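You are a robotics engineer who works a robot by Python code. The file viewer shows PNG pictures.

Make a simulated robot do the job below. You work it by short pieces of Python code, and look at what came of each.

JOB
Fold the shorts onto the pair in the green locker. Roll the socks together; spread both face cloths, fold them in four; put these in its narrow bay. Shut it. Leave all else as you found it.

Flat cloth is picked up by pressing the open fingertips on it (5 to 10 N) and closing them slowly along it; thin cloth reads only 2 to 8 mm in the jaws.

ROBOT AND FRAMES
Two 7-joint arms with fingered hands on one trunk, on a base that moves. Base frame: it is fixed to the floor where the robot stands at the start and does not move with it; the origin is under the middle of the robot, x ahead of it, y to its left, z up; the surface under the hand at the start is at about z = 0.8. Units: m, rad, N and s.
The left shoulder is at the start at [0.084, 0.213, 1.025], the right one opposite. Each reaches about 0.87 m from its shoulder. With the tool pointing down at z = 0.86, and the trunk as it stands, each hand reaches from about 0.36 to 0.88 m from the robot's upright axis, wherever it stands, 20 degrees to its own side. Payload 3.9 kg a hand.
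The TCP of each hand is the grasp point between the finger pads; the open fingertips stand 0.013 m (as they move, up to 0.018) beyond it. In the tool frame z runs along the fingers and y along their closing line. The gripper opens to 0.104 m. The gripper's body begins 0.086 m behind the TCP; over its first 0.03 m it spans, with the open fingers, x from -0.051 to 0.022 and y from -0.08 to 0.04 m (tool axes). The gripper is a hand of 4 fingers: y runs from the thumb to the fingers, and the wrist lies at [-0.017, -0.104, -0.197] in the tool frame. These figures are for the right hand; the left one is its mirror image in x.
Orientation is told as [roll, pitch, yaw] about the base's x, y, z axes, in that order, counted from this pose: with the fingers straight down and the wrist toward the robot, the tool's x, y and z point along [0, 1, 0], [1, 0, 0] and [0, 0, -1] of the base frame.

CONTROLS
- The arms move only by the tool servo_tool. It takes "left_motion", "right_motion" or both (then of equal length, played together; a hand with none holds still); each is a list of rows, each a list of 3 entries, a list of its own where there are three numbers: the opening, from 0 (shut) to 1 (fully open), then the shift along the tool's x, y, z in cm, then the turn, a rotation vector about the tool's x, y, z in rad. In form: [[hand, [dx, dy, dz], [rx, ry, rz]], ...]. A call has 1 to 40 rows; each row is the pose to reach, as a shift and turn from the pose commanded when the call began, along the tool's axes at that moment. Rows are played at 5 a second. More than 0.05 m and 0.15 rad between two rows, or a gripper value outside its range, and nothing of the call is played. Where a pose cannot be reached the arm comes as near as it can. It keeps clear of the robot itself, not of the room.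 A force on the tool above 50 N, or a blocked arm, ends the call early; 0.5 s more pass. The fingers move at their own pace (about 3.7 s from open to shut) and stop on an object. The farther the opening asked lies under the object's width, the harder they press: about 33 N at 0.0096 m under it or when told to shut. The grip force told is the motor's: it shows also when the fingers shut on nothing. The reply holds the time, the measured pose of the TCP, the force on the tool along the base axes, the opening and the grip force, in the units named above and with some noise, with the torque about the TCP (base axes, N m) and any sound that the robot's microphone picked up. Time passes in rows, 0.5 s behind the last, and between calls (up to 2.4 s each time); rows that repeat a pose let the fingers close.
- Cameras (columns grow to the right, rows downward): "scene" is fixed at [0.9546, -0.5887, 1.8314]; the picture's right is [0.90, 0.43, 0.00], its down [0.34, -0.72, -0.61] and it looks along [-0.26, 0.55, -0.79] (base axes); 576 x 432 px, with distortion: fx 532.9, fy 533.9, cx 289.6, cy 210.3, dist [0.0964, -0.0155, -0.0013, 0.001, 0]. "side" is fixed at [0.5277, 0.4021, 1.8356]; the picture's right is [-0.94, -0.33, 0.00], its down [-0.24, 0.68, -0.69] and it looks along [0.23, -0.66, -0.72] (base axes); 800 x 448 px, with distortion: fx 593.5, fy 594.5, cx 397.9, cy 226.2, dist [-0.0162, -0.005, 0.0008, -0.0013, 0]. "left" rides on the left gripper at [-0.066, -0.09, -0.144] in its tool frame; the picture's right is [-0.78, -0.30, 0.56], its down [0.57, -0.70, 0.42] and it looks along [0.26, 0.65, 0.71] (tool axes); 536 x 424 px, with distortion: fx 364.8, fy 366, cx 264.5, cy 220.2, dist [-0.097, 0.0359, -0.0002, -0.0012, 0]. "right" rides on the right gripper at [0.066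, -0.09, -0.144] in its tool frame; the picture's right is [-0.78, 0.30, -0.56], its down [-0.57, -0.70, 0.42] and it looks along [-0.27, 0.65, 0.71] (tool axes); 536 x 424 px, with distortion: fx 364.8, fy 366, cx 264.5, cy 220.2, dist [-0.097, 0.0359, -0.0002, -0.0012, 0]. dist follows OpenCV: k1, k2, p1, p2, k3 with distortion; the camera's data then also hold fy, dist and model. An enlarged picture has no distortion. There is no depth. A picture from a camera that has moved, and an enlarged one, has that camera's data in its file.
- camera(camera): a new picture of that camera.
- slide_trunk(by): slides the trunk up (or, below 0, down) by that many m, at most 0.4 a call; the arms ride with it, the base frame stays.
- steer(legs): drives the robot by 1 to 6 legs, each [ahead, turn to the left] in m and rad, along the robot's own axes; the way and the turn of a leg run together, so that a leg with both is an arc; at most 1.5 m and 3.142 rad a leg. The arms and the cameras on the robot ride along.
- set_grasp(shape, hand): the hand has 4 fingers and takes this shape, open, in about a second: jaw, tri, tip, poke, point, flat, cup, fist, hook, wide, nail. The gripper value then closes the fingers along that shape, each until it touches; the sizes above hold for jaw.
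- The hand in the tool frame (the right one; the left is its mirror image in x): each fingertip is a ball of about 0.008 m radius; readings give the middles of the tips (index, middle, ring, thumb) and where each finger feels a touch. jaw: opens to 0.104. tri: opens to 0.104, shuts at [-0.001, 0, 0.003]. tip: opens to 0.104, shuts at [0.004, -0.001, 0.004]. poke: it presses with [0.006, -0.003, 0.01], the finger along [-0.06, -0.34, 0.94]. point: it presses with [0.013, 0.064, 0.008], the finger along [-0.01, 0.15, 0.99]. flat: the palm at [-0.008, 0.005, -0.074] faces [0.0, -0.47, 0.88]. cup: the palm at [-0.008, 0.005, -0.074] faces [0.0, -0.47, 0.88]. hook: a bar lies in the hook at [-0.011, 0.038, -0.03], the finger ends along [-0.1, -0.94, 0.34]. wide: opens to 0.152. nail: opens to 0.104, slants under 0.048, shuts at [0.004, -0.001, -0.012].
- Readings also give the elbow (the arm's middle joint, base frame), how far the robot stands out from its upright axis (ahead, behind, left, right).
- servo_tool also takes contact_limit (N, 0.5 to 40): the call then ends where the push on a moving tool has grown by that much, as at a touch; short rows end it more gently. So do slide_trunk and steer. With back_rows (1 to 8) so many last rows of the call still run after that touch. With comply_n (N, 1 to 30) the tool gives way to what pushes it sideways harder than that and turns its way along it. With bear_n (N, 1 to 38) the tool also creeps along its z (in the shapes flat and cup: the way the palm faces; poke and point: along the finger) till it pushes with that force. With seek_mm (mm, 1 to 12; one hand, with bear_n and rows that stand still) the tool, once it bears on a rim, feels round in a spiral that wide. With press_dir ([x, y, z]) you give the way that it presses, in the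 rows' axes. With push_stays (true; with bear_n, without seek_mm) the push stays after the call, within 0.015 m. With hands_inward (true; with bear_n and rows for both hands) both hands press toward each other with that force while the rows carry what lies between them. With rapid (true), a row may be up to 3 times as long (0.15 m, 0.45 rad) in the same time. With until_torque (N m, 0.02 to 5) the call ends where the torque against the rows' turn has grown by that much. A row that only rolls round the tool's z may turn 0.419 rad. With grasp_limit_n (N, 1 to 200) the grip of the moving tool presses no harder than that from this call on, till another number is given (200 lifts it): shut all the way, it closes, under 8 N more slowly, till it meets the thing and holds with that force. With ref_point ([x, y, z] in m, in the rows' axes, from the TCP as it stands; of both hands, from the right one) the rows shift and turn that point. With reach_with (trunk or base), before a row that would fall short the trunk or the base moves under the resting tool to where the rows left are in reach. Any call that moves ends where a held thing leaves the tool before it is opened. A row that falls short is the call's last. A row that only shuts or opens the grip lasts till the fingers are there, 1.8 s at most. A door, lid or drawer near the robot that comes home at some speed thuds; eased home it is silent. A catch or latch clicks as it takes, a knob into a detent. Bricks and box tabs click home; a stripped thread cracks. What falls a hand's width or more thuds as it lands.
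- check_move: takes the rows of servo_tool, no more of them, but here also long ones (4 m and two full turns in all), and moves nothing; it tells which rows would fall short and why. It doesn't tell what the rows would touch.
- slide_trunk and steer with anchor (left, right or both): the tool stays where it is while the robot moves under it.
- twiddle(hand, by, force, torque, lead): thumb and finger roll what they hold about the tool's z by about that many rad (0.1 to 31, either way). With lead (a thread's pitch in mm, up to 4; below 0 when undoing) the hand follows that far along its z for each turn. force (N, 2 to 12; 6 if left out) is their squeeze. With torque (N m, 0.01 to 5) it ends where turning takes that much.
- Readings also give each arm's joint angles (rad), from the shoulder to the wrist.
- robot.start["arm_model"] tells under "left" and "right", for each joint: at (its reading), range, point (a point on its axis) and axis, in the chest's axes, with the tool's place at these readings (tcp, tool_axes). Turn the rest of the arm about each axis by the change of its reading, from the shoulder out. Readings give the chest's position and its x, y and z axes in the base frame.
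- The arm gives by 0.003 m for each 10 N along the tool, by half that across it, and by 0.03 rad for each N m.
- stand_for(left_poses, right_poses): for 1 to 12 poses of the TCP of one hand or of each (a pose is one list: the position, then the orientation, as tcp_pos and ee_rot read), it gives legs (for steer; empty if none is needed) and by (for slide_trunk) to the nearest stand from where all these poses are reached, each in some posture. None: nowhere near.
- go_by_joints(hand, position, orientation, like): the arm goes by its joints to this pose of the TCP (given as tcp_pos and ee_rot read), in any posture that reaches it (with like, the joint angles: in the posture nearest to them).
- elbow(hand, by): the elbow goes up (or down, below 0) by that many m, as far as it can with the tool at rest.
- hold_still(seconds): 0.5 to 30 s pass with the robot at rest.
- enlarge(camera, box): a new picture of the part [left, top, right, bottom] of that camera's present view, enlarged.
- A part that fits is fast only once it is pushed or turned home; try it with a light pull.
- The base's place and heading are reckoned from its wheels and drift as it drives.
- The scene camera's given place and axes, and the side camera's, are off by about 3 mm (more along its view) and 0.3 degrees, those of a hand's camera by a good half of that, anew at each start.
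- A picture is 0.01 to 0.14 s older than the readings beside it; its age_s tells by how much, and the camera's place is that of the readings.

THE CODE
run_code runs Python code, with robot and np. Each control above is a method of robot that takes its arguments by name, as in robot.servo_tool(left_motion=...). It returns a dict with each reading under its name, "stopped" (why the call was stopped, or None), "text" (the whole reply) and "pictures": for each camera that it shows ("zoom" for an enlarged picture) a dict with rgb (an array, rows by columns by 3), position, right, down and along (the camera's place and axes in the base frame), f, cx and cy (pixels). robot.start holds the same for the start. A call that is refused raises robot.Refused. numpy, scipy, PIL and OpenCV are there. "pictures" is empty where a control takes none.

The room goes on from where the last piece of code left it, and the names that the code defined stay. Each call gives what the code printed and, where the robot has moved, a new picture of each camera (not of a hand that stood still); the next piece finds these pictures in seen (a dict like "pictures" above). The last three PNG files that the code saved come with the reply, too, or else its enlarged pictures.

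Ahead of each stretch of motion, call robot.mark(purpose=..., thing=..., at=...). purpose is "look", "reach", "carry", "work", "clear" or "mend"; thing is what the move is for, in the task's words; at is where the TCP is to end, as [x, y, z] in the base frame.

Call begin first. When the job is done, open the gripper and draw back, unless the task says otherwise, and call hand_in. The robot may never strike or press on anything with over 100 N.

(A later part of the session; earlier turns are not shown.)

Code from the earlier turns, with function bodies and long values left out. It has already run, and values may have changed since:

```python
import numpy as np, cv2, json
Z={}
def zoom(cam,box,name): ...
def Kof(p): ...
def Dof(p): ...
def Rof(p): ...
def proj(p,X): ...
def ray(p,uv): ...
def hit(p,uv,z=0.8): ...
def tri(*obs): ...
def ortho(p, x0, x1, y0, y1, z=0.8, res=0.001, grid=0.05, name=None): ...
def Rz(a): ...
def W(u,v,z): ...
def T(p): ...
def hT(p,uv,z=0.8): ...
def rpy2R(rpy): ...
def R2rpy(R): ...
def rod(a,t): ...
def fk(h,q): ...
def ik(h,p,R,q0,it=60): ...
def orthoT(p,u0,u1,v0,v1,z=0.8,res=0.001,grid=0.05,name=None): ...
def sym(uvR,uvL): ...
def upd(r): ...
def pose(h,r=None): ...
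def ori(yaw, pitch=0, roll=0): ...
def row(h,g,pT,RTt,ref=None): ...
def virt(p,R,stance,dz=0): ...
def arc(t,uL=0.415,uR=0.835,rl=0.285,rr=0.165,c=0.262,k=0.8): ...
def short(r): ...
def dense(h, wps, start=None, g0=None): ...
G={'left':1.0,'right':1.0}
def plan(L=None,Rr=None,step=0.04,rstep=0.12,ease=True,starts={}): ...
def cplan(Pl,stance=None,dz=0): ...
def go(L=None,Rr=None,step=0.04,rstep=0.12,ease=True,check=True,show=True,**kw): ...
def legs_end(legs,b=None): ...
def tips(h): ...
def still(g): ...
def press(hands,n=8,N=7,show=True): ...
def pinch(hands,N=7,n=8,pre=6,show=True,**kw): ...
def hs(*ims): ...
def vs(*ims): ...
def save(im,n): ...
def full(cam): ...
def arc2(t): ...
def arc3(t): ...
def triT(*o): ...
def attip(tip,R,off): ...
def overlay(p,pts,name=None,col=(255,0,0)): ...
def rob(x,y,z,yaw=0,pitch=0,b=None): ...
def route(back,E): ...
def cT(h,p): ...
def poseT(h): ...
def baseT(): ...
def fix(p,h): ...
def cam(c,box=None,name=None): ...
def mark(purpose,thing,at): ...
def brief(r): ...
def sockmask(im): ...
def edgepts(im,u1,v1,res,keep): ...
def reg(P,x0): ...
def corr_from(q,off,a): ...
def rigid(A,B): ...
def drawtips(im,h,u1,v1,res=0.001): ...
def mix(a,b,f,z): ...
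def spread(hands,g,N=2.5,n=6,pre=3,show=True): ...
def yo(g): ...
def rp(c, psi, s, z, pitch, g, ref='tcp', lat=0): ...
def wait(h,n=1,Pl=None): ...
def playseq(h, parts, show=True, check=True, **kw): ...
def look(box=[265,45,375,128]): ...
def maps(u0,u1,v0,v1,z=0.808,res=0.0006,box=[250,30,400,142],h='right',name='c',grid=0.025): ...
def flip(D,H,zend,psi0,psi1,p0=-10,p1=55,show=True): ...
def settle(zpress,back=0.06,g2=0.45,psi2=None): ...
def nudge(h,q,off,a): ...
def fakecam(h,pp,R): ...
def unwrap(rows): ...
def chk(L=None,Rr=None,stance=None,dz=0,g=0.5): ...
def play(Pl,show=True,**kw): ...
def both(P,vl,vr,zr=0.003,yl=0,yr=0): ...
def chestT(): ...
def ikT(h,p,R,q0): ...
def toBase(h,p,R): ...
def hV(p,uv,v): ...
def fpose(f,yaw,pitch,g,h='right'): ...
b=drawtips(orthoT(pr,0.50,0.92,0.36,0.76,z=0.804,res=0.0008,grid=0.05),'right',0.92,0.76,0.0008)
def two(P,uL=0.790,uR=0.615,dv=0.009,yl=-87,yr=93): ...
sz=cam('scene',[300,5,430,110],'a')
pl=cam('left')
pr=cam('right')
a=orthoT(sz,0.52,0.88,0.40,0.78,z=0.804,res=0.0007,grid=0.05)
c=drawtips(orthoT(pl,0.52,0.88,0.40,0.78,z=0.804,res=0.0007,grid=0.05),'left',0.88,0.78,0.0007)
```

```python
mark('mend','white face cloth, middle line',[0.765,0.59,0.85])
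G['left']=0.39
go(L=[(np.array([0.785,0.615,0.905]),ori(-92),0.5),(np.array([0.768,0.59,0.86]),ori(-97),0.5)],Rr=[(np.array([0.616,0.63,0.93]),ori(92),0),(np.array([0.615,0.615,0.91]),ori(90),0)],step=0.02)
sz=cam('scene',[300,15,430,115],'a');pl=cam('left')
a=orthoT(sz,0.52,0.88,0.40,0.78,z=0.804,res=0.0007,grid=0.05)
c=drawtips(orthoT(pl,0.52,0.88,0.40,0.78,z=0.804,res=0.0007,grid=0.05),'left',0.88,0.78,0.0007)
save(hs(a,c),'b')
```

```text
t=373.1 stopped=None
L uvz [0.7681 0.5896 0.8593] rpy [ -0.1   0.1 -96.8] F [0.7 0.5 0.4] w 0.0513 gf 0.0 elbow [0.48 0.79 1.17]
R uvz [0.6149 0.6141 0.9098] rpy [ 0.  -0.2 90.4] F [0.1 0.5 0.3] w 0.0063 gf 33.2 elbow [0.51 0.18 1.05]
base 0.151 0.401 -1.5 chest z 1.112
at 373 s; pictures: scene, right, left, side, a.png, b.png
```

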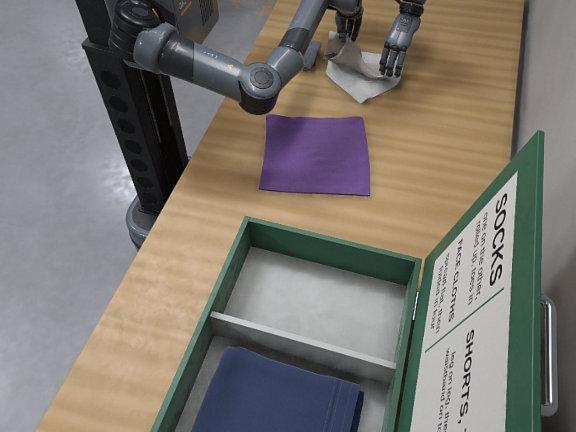

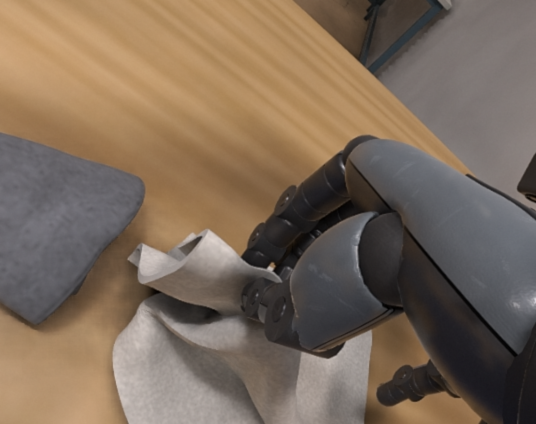

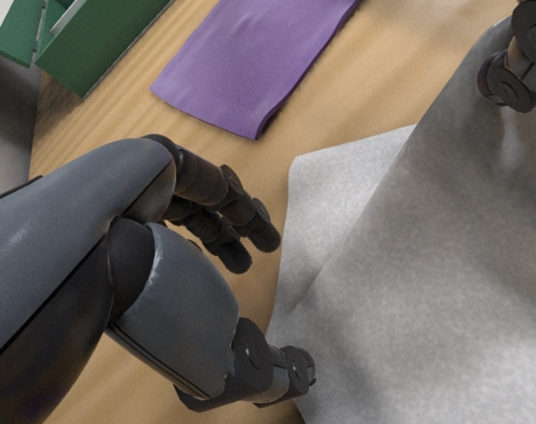

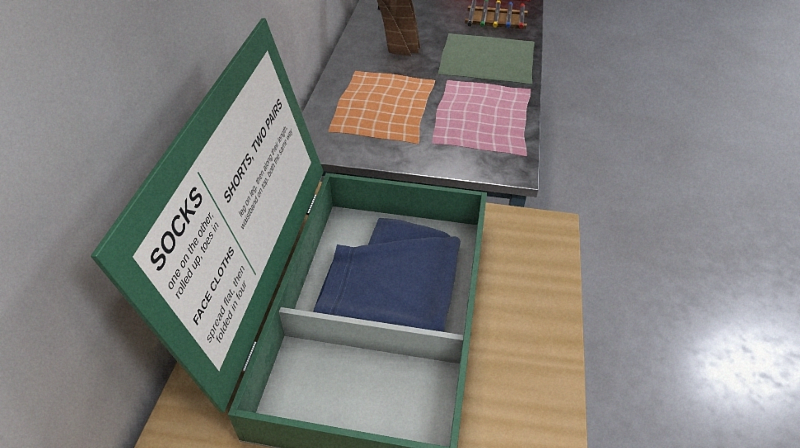

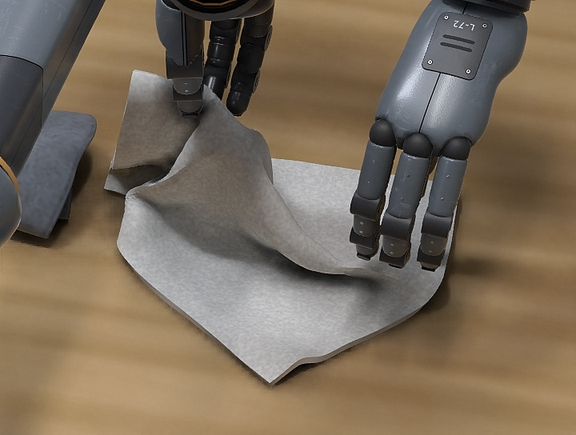

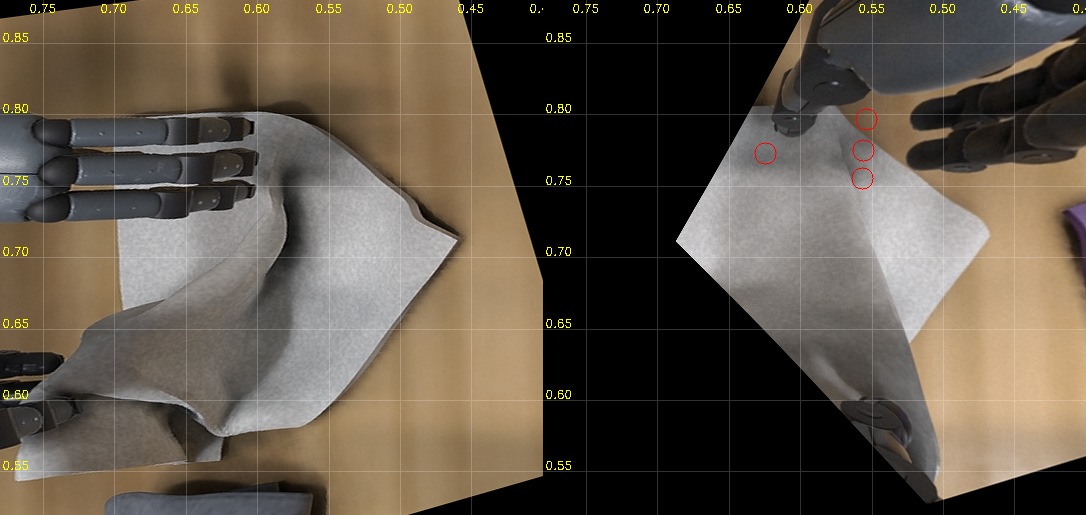

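```python
go(L=[(np.array([0.748,0.584,0.845]),ori(-102),0.62),(np.array([0.746,0.586,0.821]),ori(-102),0.62)],step=0.012)
pl=cam('left',None,'c')
r=pinch(['left'],N=6,n=8,pre=4)
sz=cam('scene',[300,15,430,115],'a')
```

```text
t=374.9 stopped=None
L uvz [0.7459 0.5863 0.8213] rpy [   0.     0.  -101.9] F [0.5 0.4 0.3] w 0.0633 gf 0.0 elbow [0.48 0.79 1.16]
R uvz [0.6149 0.6146 0.9102] rpy [ 0.  -0.2 90.4] F [0.3 0.6 0.1] w 0.0063 gf 33.1 elbow [0.51 0.18 1.05]
base 0.151 0.401 -1.5 chest z 1.112
t=380.4 stopped=None
L uvz [0.7456 0.5846 0.8133] rpy [   0.1   -0.2 -101.9] F [-0.2 -0.6  7.6] w 0.0069 gf 33.3 elbow [0.48 0.79 1.15]
R uvz [0.6143 0.6141 0.9107] rpy [ 0.  -0.3 90.4] F [0.2 0.7 0.3] w 0.0063 gf 33.3 elbow [0.51 0.18 1.05]
base 0.151 0.401 -1.5 chest z 1.112
at 380 s; pictures: scene, left, side, c.png, a.png
```

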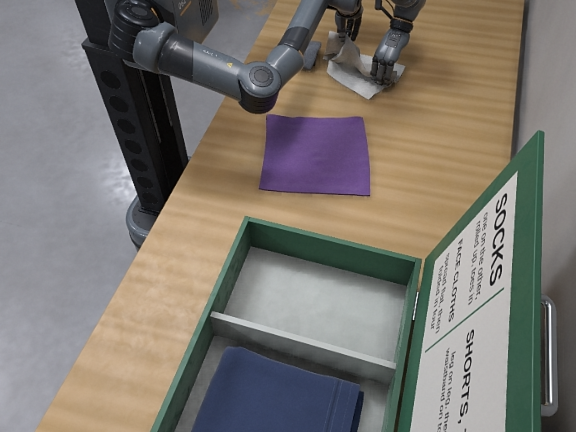

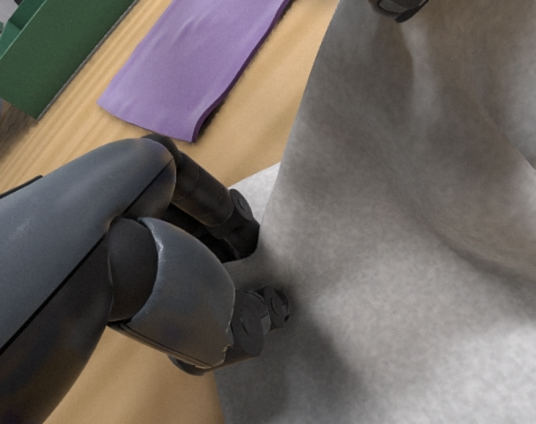

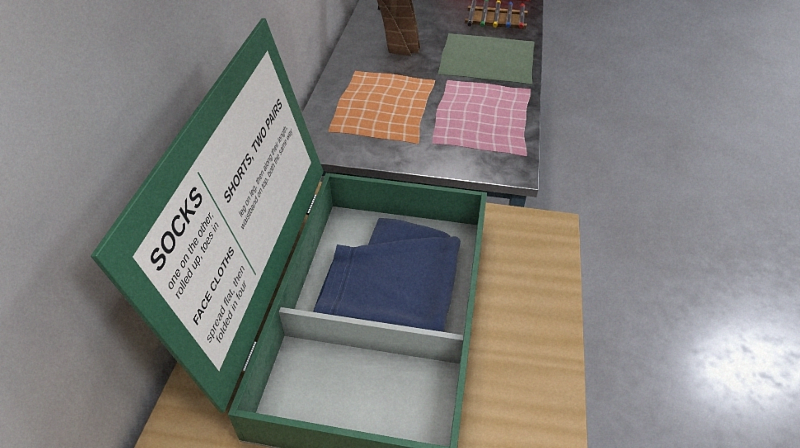

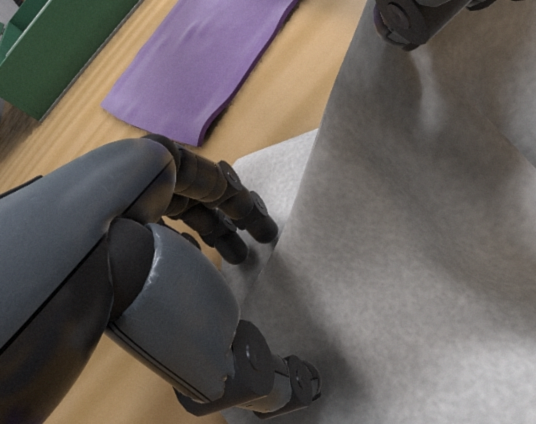

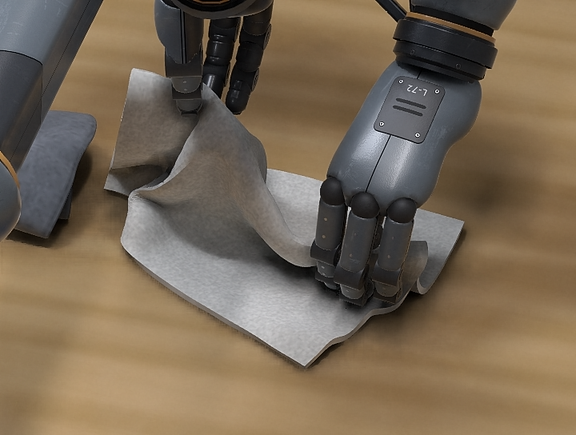

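```python
mark('work','white face cloth, fold in half',[0.70,0.65,0.95])
r=go(L=[(np.array([0.755,0.59,0.85]),ori(-99),0),(np.array([0.778,0.615,0.905]),ori(-92),0),(np.array([0.793,0.652,0.945]),ori(-88),0)],
   Rr=[(np.array([0.616,0.617,0.92]),ori(91),0),(np.array([0.618,0.63,0.94]),ori(92),0),(np.array([0.62,0.648,0.953]),ori(92),0)],step=0.02)
sz=cam('scene',[290,0,440,112],'a')
```

```text
t=383.1 stopped=None
L uvz [0.7933 0.6533 0.9423] rpy [  0.2   0.  -88.3] F [ 0.1  0.9 -0.4] w 0.0045 gf 33.4 elbow [0.46 0.8  1.2 ]
R uvz [0.621  0.6495 0.9528] rpy [-0.1  0.3 92. ] F [-0.2  0.2  0.5] w 0.0060 gf 32.8 elbow [0.52 0.22 1.08]
base 0.151 0.401 -1.5 chest z 1.113
at 383 s; pictures: scene, right, left, side, a.png
```

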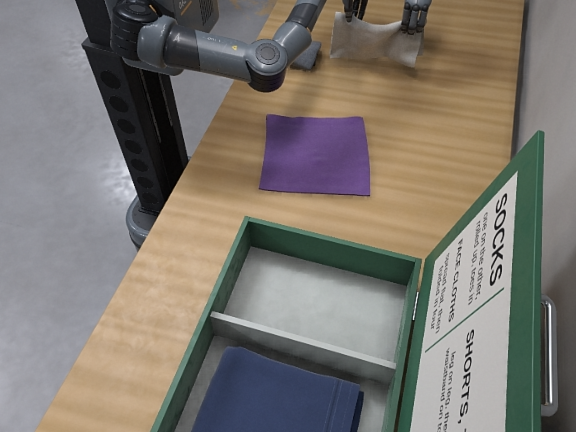

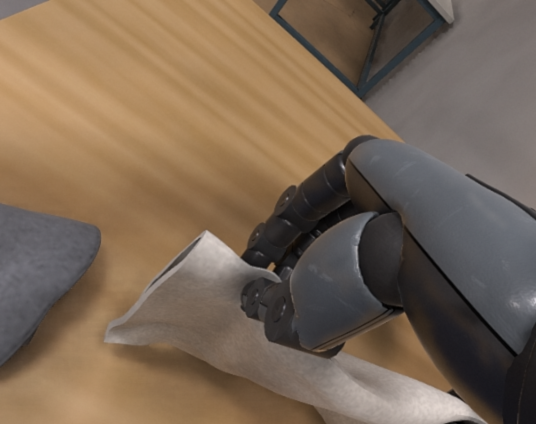

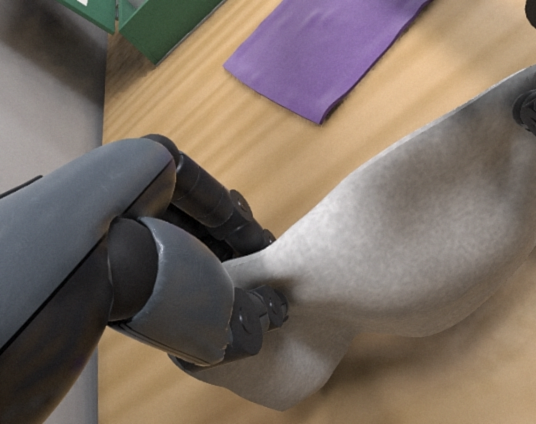

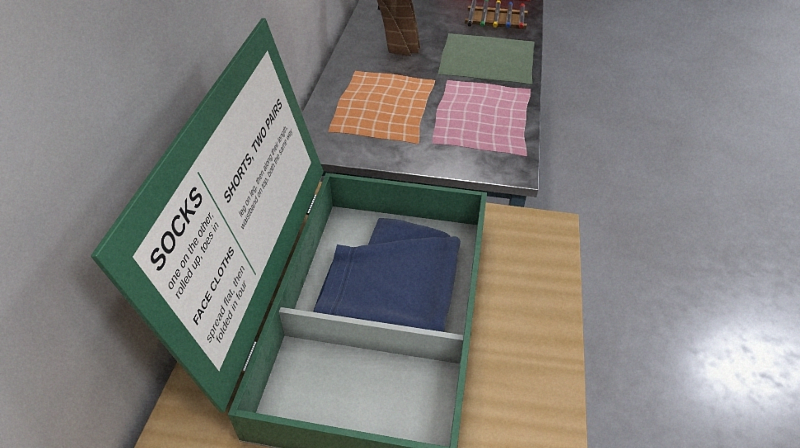

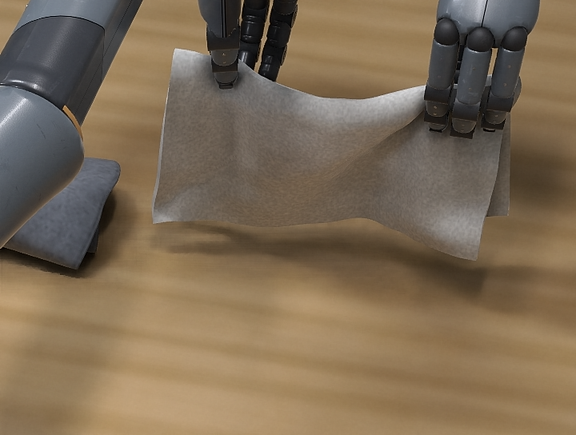

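```python
mark('work','white face cloth, fold in half',[0.71,0.52,0.835])
P=[(0.662,0.93,2),(0.648,0.908,6),(0.61,0.876,13),(0.565,0.849,20),(0.522,0.836,26)]
r=go(L=[(np.array([0.806,v+0.004,z-0.004]),ori(-88,p),0) for v,z,p in P],Rr=[(np.array([0.62,v,z]),ori(92,-p),0) for v,z,p in P],step=0.017,rstep=0.07)
sz=cam('scene',[290,25,440,137],'a')
```

```text
t=386.3 stopped=None
L uvz [0.8058 0.5259 0.8319] rpy [ -0.1  26.  -88.3] F [-0.6  0.6 -0.3] w 0.0042 gf 32.6 elbow [0.53 0.69 1.18]
R uvz [0.6199 0.521  0.8354] rpy [  0.3 -26.   91.7] F [1.1 1.1 0.2] w 0.0042 gf 32.6 elbow [0.43 0.06 0.95]
base 0.151 0.401 -1.5 chest z 1.112
at 386 s; pictures: scene, right, left, side, a.png
```

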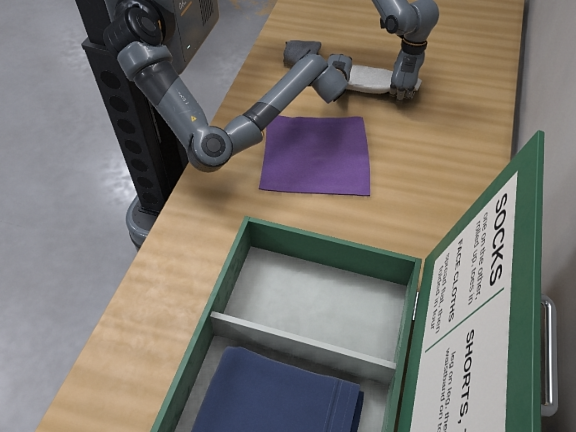

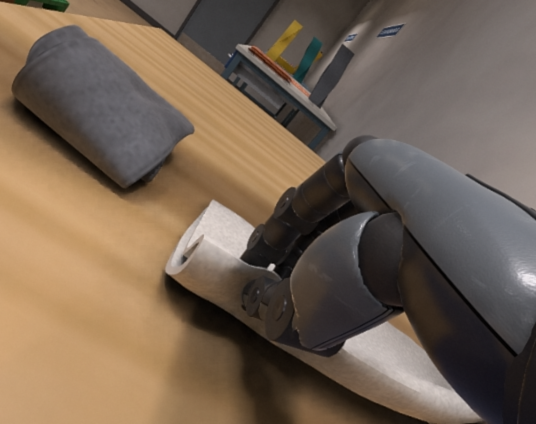

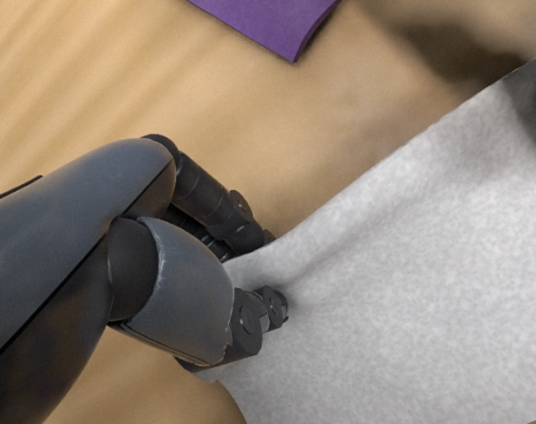

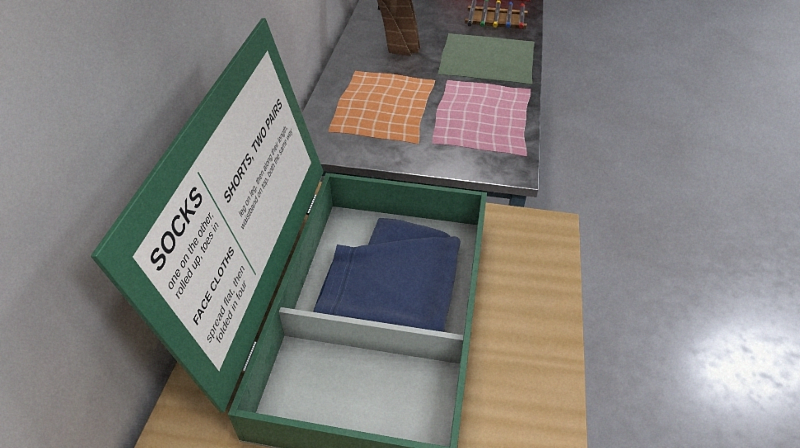

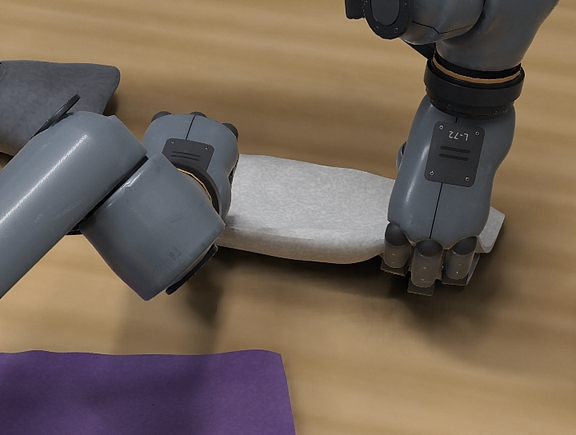

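```python
pr=cam('right',[140,175,300,320],'a');sz=cam('scene',[330,45,435,124],'b');pl=cam('left')
a=orthoT(sz,0.55,0.90,0.44,0.70,z=0.808,res=0.0006,grid=0.025)
b=drawtips(orthoT(cam('right'),0.55,0.90,0.44,0.70,z=0.808,res=0.0006,grid=0.025),'right',0.90,0.70,0.0006)
c=drawtips(orthoT(pl,0.55,0.90,0.44,0.70,z=0.808,res=0.0006,grid=0.025),'left',0.90,0.70,0.0006)
save(hs(a,b,c),'c')
```

```text
at 386 s; pictures: a.png, b.png, c.png
```

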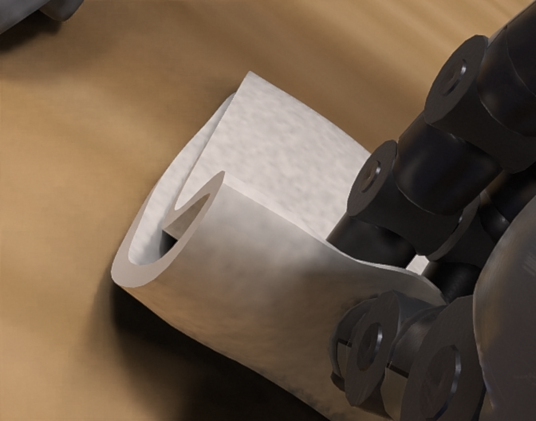

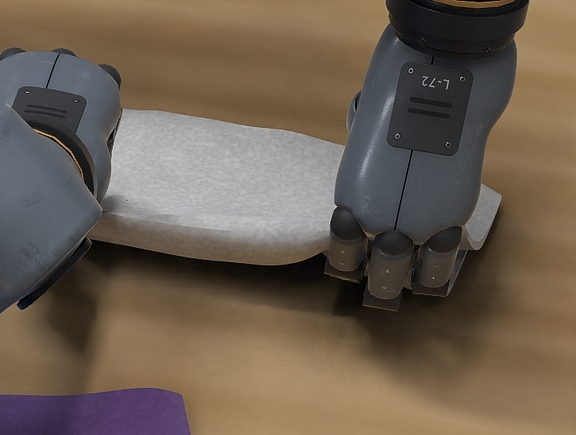

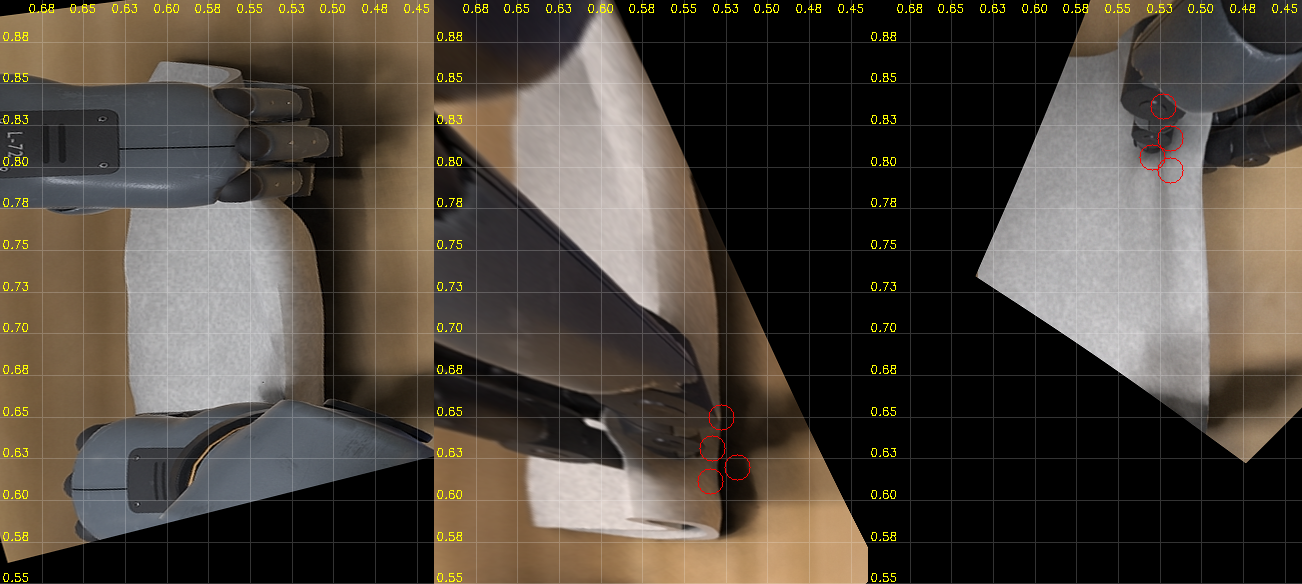

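```python
for yr in (102,92):
    Ls=[(np.array(p),ori(-77,q)) for p,q in [((0.72,0.27,0.88),0),((0.72,0.27,0.82),0),((0.70,0.35,0.945),0),((0.73,0.22,0.832),20)]]
    Rs=[(np.array(p),ori(yr,-q)) for p,q in [((0.549,0.231,0.88),0),((0.549,0.231,0.82),0),((0.53,0.31,0.945),0),((0.56,0.18,0.835),20)]]
    print(yr,short(chk(Ls,Rs,g=0.5)))
Ls=[(np.array(p),ori(13,q)) for p,q in [((0.612,0.335,0.88),0),((0.612,0.335,0.82),0),((0.70,0.355,0.945),0),((0.58,0.33,0.832),-20)]]
Rs=[(np.array(p),ori(13,q)) for p,q in [((0.654,0.165,0.88),0),((0.654,0.165,0.82),0),((0.74,0.185,0.945),0),((0.62,0.16,0.835),-20)]]
print('13',short(chk(Ls,Rs,g=0.5)))
```

```text
102 
92 
13
at 386 s; pictures: scene, side
```

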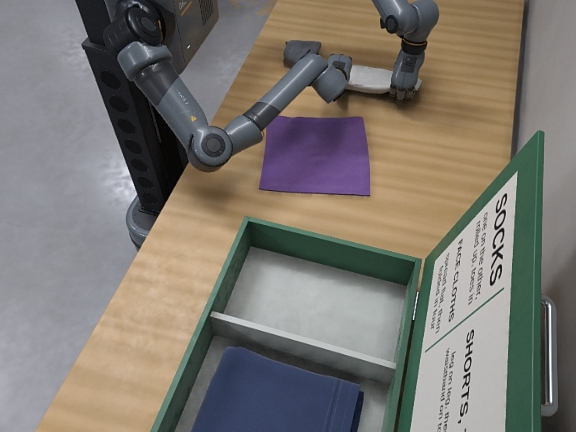

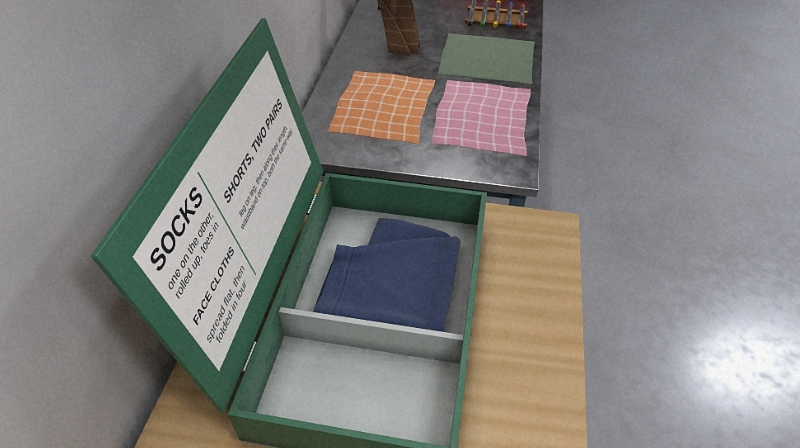

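```python
mark('clear','white face cloth',[0.70,0.45,0.89])
def seq2(P,uL,uR,yl,yr,dv=0.004):
    return {'left':[(np.array([uL,v+dv,z-0.004]),ori(yl,p),g) for v,z,p,g in P],'right':[(np.array([uR,v,z]),ori(yr,-p),g) for v,z,p,g in P]}
P=[(0.521,0.837,26,0.1),(0.518,0.838,26,0.2),(0.512,0.84,26,0.3),(0.502,0.843,26,0.4),(0.49,0.85,25,0.45),(0.478,0.862,22,0.5),(0.466,0.878,18,0.5),(0.455,0.892,14,0.5)]
r=play(seq2(P,0.806,0.62,-88,92))
sz=cam('scene',[295,35,435,140],'a')
```

```text
t=388.4 stopped=None
L uvz [0.8061 0.4586 0.8877] rpy [  0.2  14.1 -87.7] F [0.6 0.7 0.7] w 0.0507 gf 0.1 elbow [0.53 0.69 1.19]
R uvz [0.6192 0.4553 0.892 ] rpy [ -0.1 -14.2  92. ] F [-0.   0.6 -0.4] w 0.0519 gf 0.1 elbow [0.44 0.02 1.  ]
base 0.151 0.401 -1.5 chest z 1.112
at 388 s; pictures: scene, right, left, side, a.png
```

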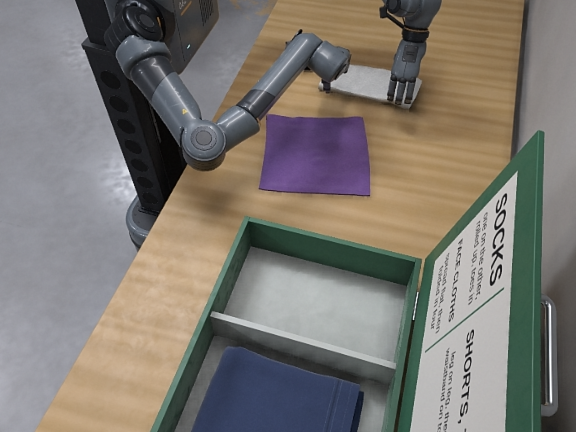

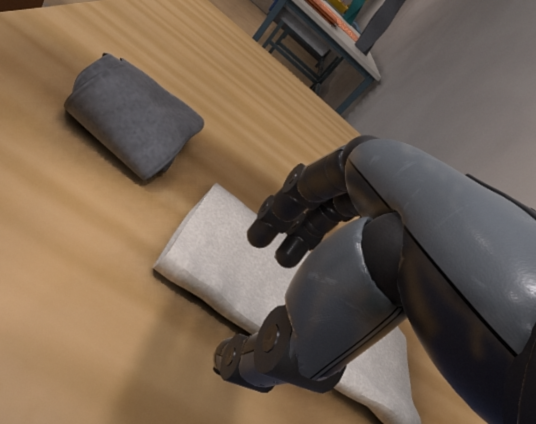

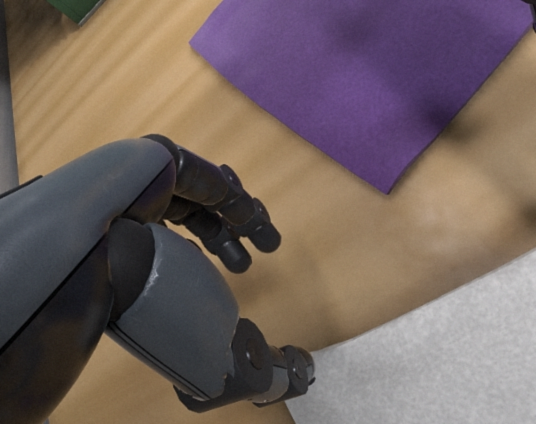

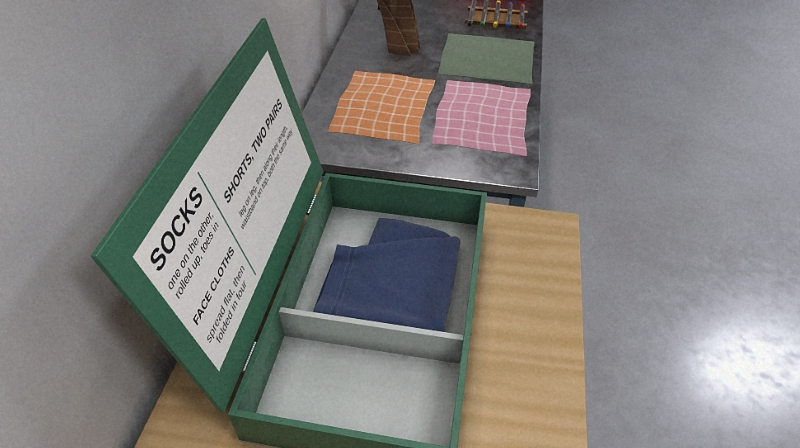

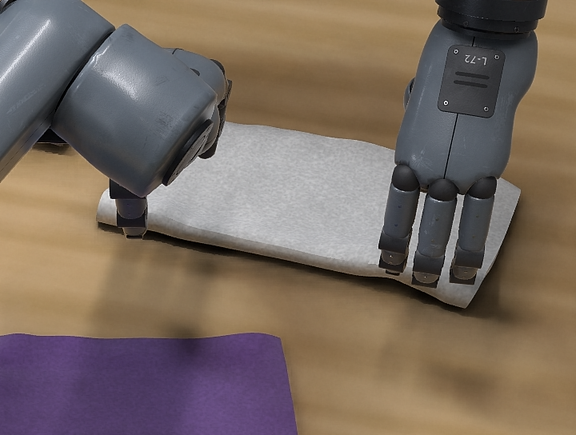

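```python
pl=cam('left')
FL=hT(pl,(389,192),0.804);FR=hT(pl,(190,43),0.804);print(FL,FR,(FL+FR)/2)
mark('reach','purple face cloth, middle line',[0.635,0.25,0.86])
r=go(L=[(np.array([0.765,0.36,0.895]),ori(-82,6),0.5),(np.array([0.722,0.272,0.862]),ori(-77,0),0.5)],Rr=[(np.array([0.585,0.34,0.897]),ori(97,-6),0.5),(np.array([0.549,0.231,0.862]),ori(102,0),0.5)],step=0.03,rstep=0.08)
pr=cam('right');pl=cam('left');sz=cam('scene',[245,30,445,200])
b=drawtips(orthoT(pr,0.42,0.86,0.04,0.46,z=0.804,res=0.0008,grid=0.05),'right',0.86,0.46,0.0008)
c=drawtips(orthoT(pl,0.42,0.86,0.04,0.46,z=0.804,res=0.0008,grid=0.05),'left',0.86,0.46,0.0008)
save(hs(b,c),'b');save(orthoT(sz,0.40,0.92,0.02,0.76,z=0.806,res=0.001,grid=0.05),'a')
```

```text
[0.7299 0.4162 0.804 ] [0.8079 0.1476 0.804 ] [0.7689 0.2819 0.804 ]
t=391.0 stopped=None
L uvz [0.7224 0.2728 0.8624] rpy [  0.    0.2 -77. ] F [0.7 0.2 0.4] w 0.0507 gf 0.0 elbow [0.53 0.63 1.22]
R uvz [0.5496 0.2312 0.8622] rpy [  0.1  -0.1 102.1] F [0.1 0.3 0.4] w 0.0519 gf 0.1 elbow [ 0.32 -0.09  1.08]
base 0.151 0.401 -1.5 chest z 1.112
at 391 s; pictures: scene, right, left, side, b.png, a.png
```

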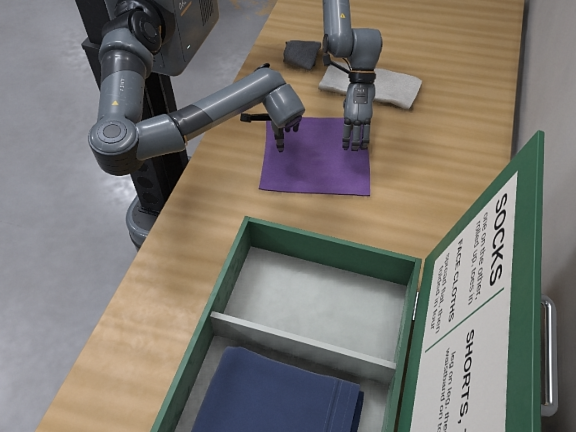

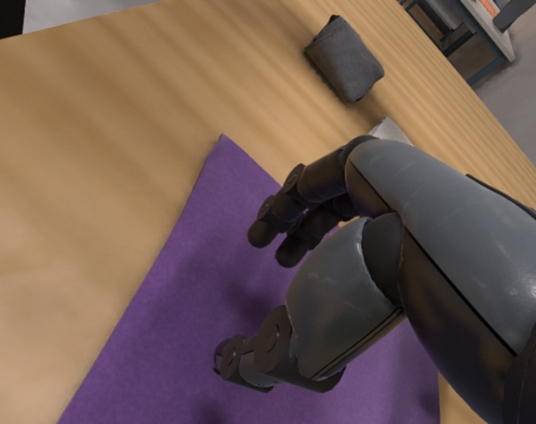

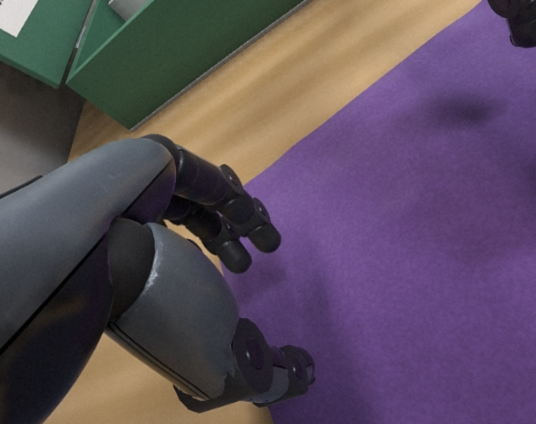

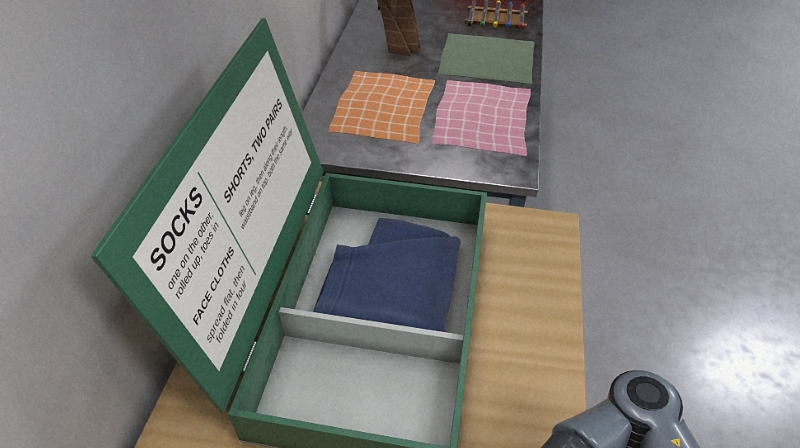

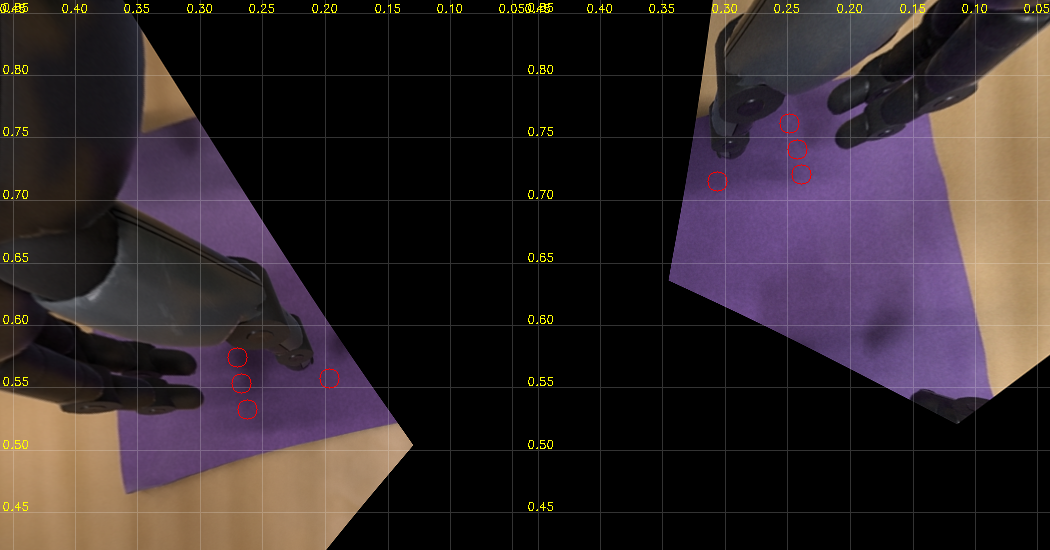

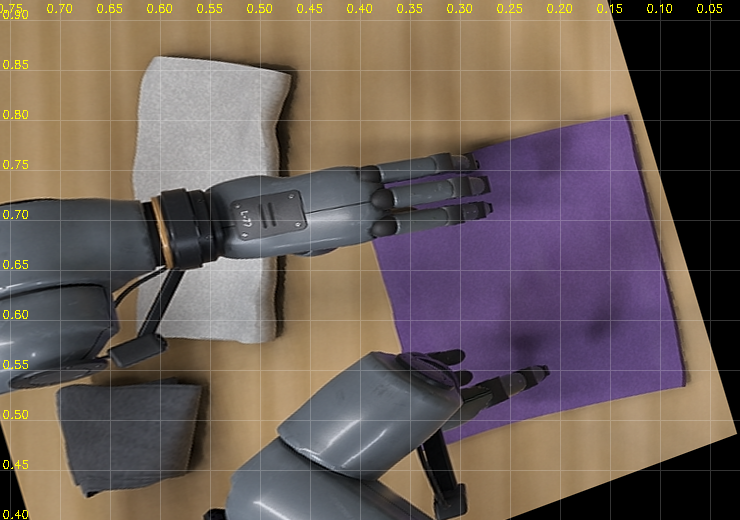

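```python
r=go(L=[(np.array([0.722,0.2715,0.819]),ori(-77.4,0),0.5)],Rr=[(np.array([0.549,0.233,0.822]),ori(102.4,0),0.5)],step=0.015,show=False)
r=pinch(['left','right'],N=6.5,n=8,pre=7)
sz=cam('scene',[245,95,395,208],'a')
```

```text
t=397.5 stopped=None
L uvz [0.7221 0.2701 0.8139] rpy [  0.   -0.2 -77.5] F [-0.8 -0.1  7.5] w 0.0069 gf 32.3 elbow [0.54 0.62 1.19]
R uvz [0.549  0.2336 0.8175] rpy [ -0.4   0.1 102.3] F [0.4 1.1 7.8] w 0.0072 gf 32.8 elbow [ 0.32 -0.09  1.05]
base 0.151 0.401 -1.5 chest z 1.112
at 398 s; pictures: scene, right, left, side, a.png
```

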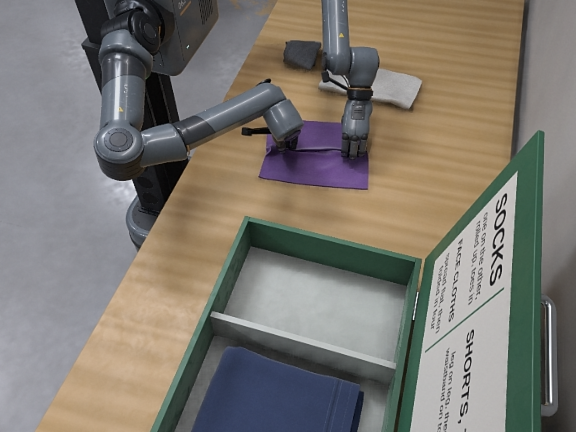

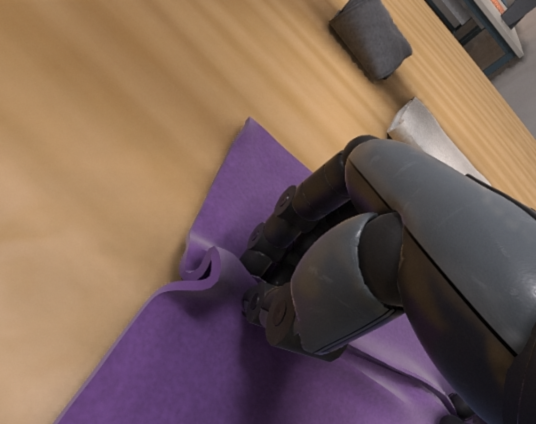

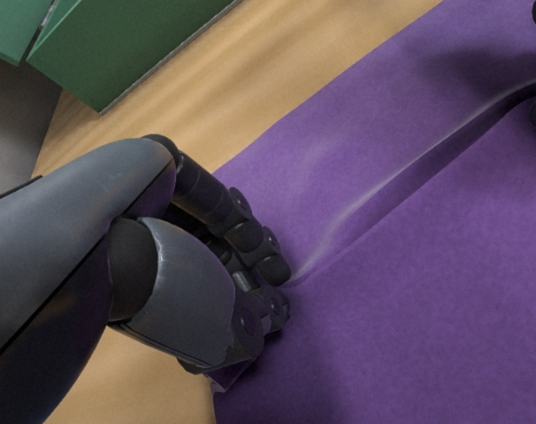

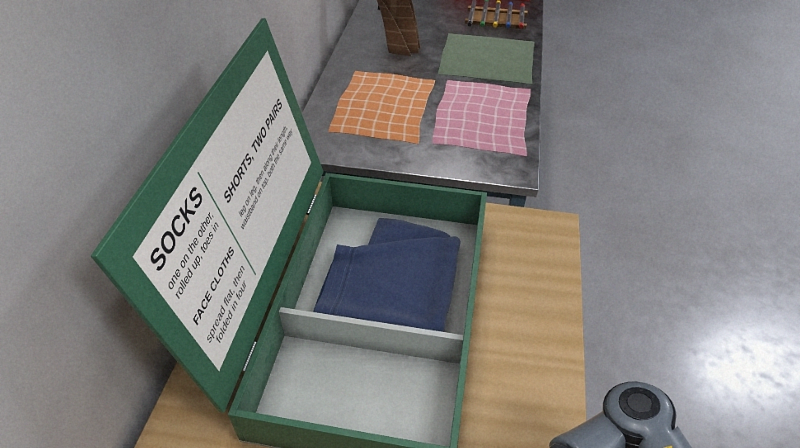

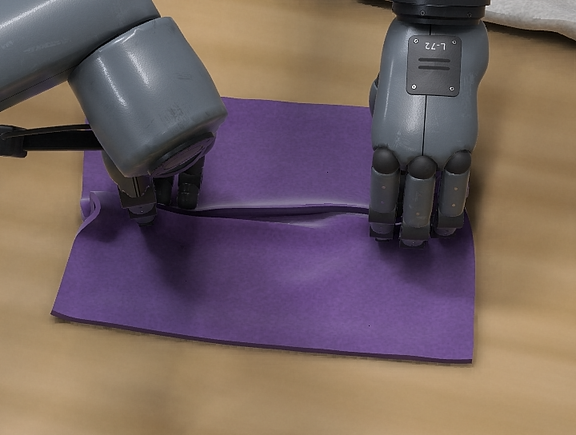

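```python
d_=np.array([np.cos(np.radians(12.3)),np.sin(np.radians(12.3))]);n_=np.array([-d_[1],d_[0]])
def twoP(P,half=0.0885):
    return dict(L=[(np.r_[np.array(c)+half*d_,z-0.004],ori(-77.5,p),g) for c,z,p,g in P],Rr=[(np.r_[np.array(c)-half*d_,z],ori(102.3,-p),g) for c,z,p,g in P])
mark('work','purple face cloth, fold in half',[0.665,0.36,0.95])
r=go(**twoP([((0.636,0.254),0.85,0,0),((0.642,0.285),0.91,0,0),((0.66,0.355),0.95,0,0)]),step=0.02)
sz=cam('scene',[250,40,410,160],'a')
```

```text
t=400.4 stopped=None
L uvz [0.7465 0.3744 0.9412] rpy [  0.    0.1 -77.6] F [0.2 0.7 0.1] w 0.0021 gf 33.0 elbow [0.5  0.72 1.24]
R uvz [0.5741 0.3354 0.9458] rpy [  0.3   0.3 102.2] F [0.3 0.2 0.2] w 0.0057 gf 33.3 elbow [ 0.41 -0.04  1.07]
base 0.151 0.401 -1.5 chest z 1.112
at 400 s; pictures: scene, right, left, side, a.png
```

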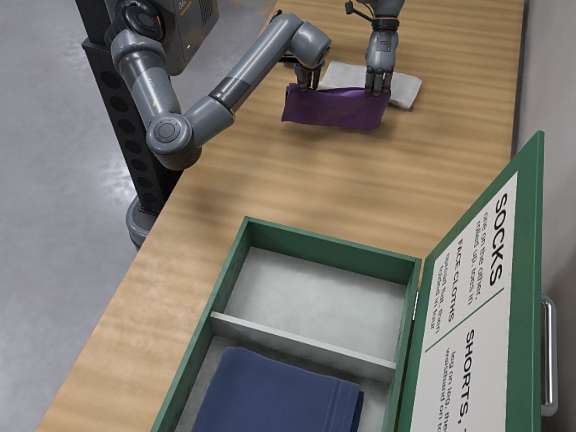

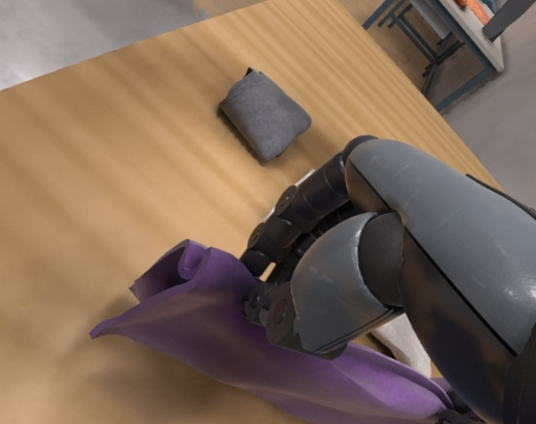

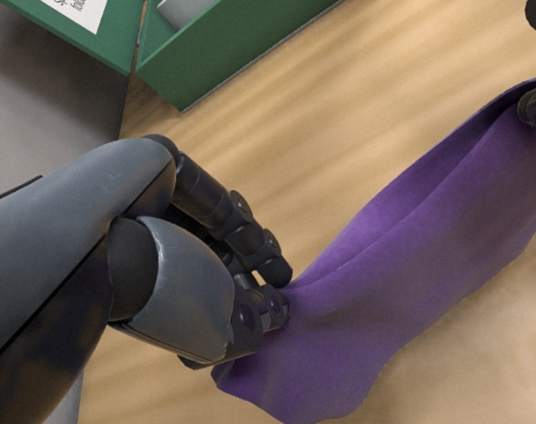

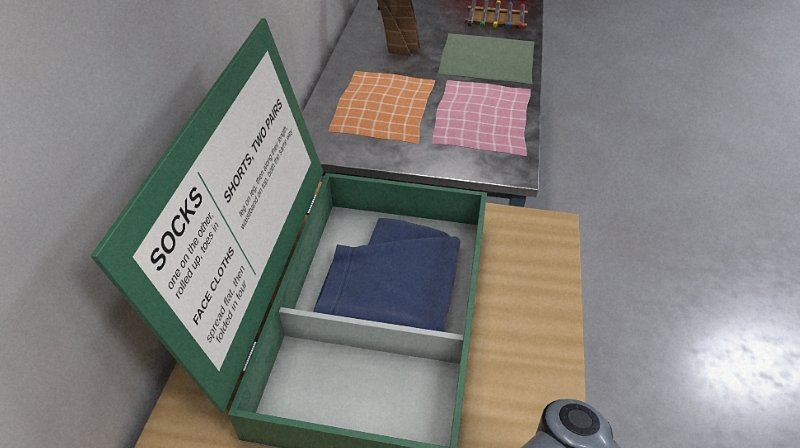

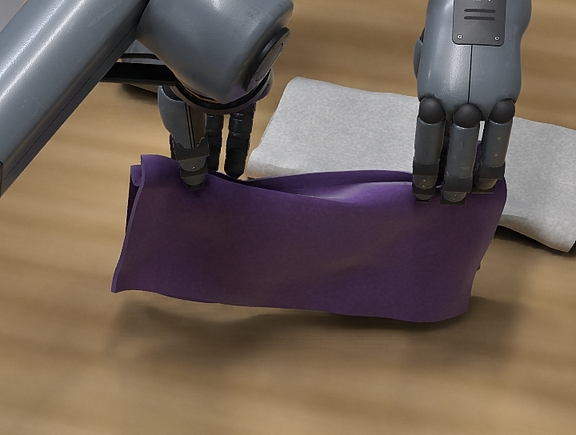

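```python
sz=Z['a'];pr=cam('right',[70,200,290,374],'b');pl=cam('left',[180,200,460,424],'c')
p0=cam('right')
print(triT((sz,(112,291)),(p0,(91,337))))
print(triT((sz,(141,155)),(p0,(208,248))))
```

```text
(array([0.529 , 0.2944, 0.8365]), array([0.0025, 0.0025]))
(array([0.5389, 0.3372, 0.9347]), array([0.003, 0.003]))
at 402 s; pictures: b.png, c.png
```

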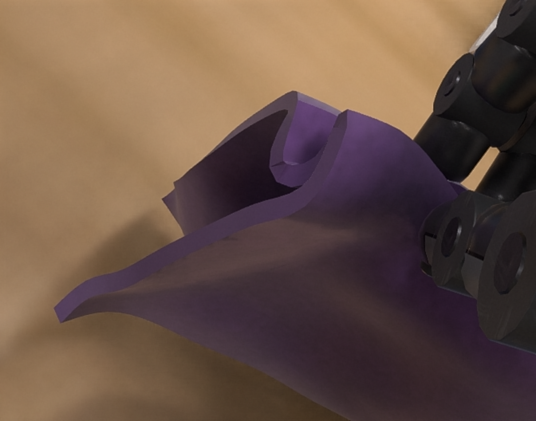

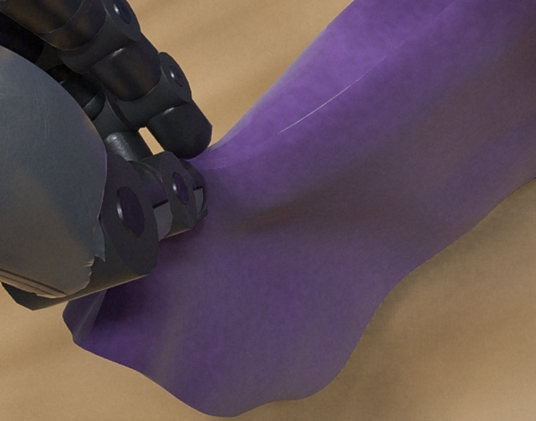

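```python
mark('work','purple face cloth, fold in half',[0.69,0.225,0.832])
r=go(**twoP([((0.659,0.365),0.925,2,0),((0.662,0.349),0.904,6,0),((0.670,0.312),0.874,12,0),((0.68,0.267),0.847,19,0),((0.689,0.225),0.833,24,0)]),step=0.017,rstep=0.07)
sz=cam('scene',[255,90,415,210],'a');pr=cam('right',[130,175,310,335],'b')
```

```text
t=405.9 stopped=None
L uvz [0.7737 0.2453 0.8281] rpy [  0.   24.1 -77.4] F [0.1 0.7 0.2] w 0.0012 gf 33.3 elbow [0.5  0.47 1.09]
R uvz [0.6031 0.2061 0.8325] rpy [  0.2 -23.8 102.3] F [-0.3  1.5  0.1] w 0.0051 gf 32.9 elbow [ 0.33 -0.07  1.01]
base 0.151 0.401 -1.5 chest z 1.112
at 406 s; pictures: scene, right, left, side, a.png, b.png
```

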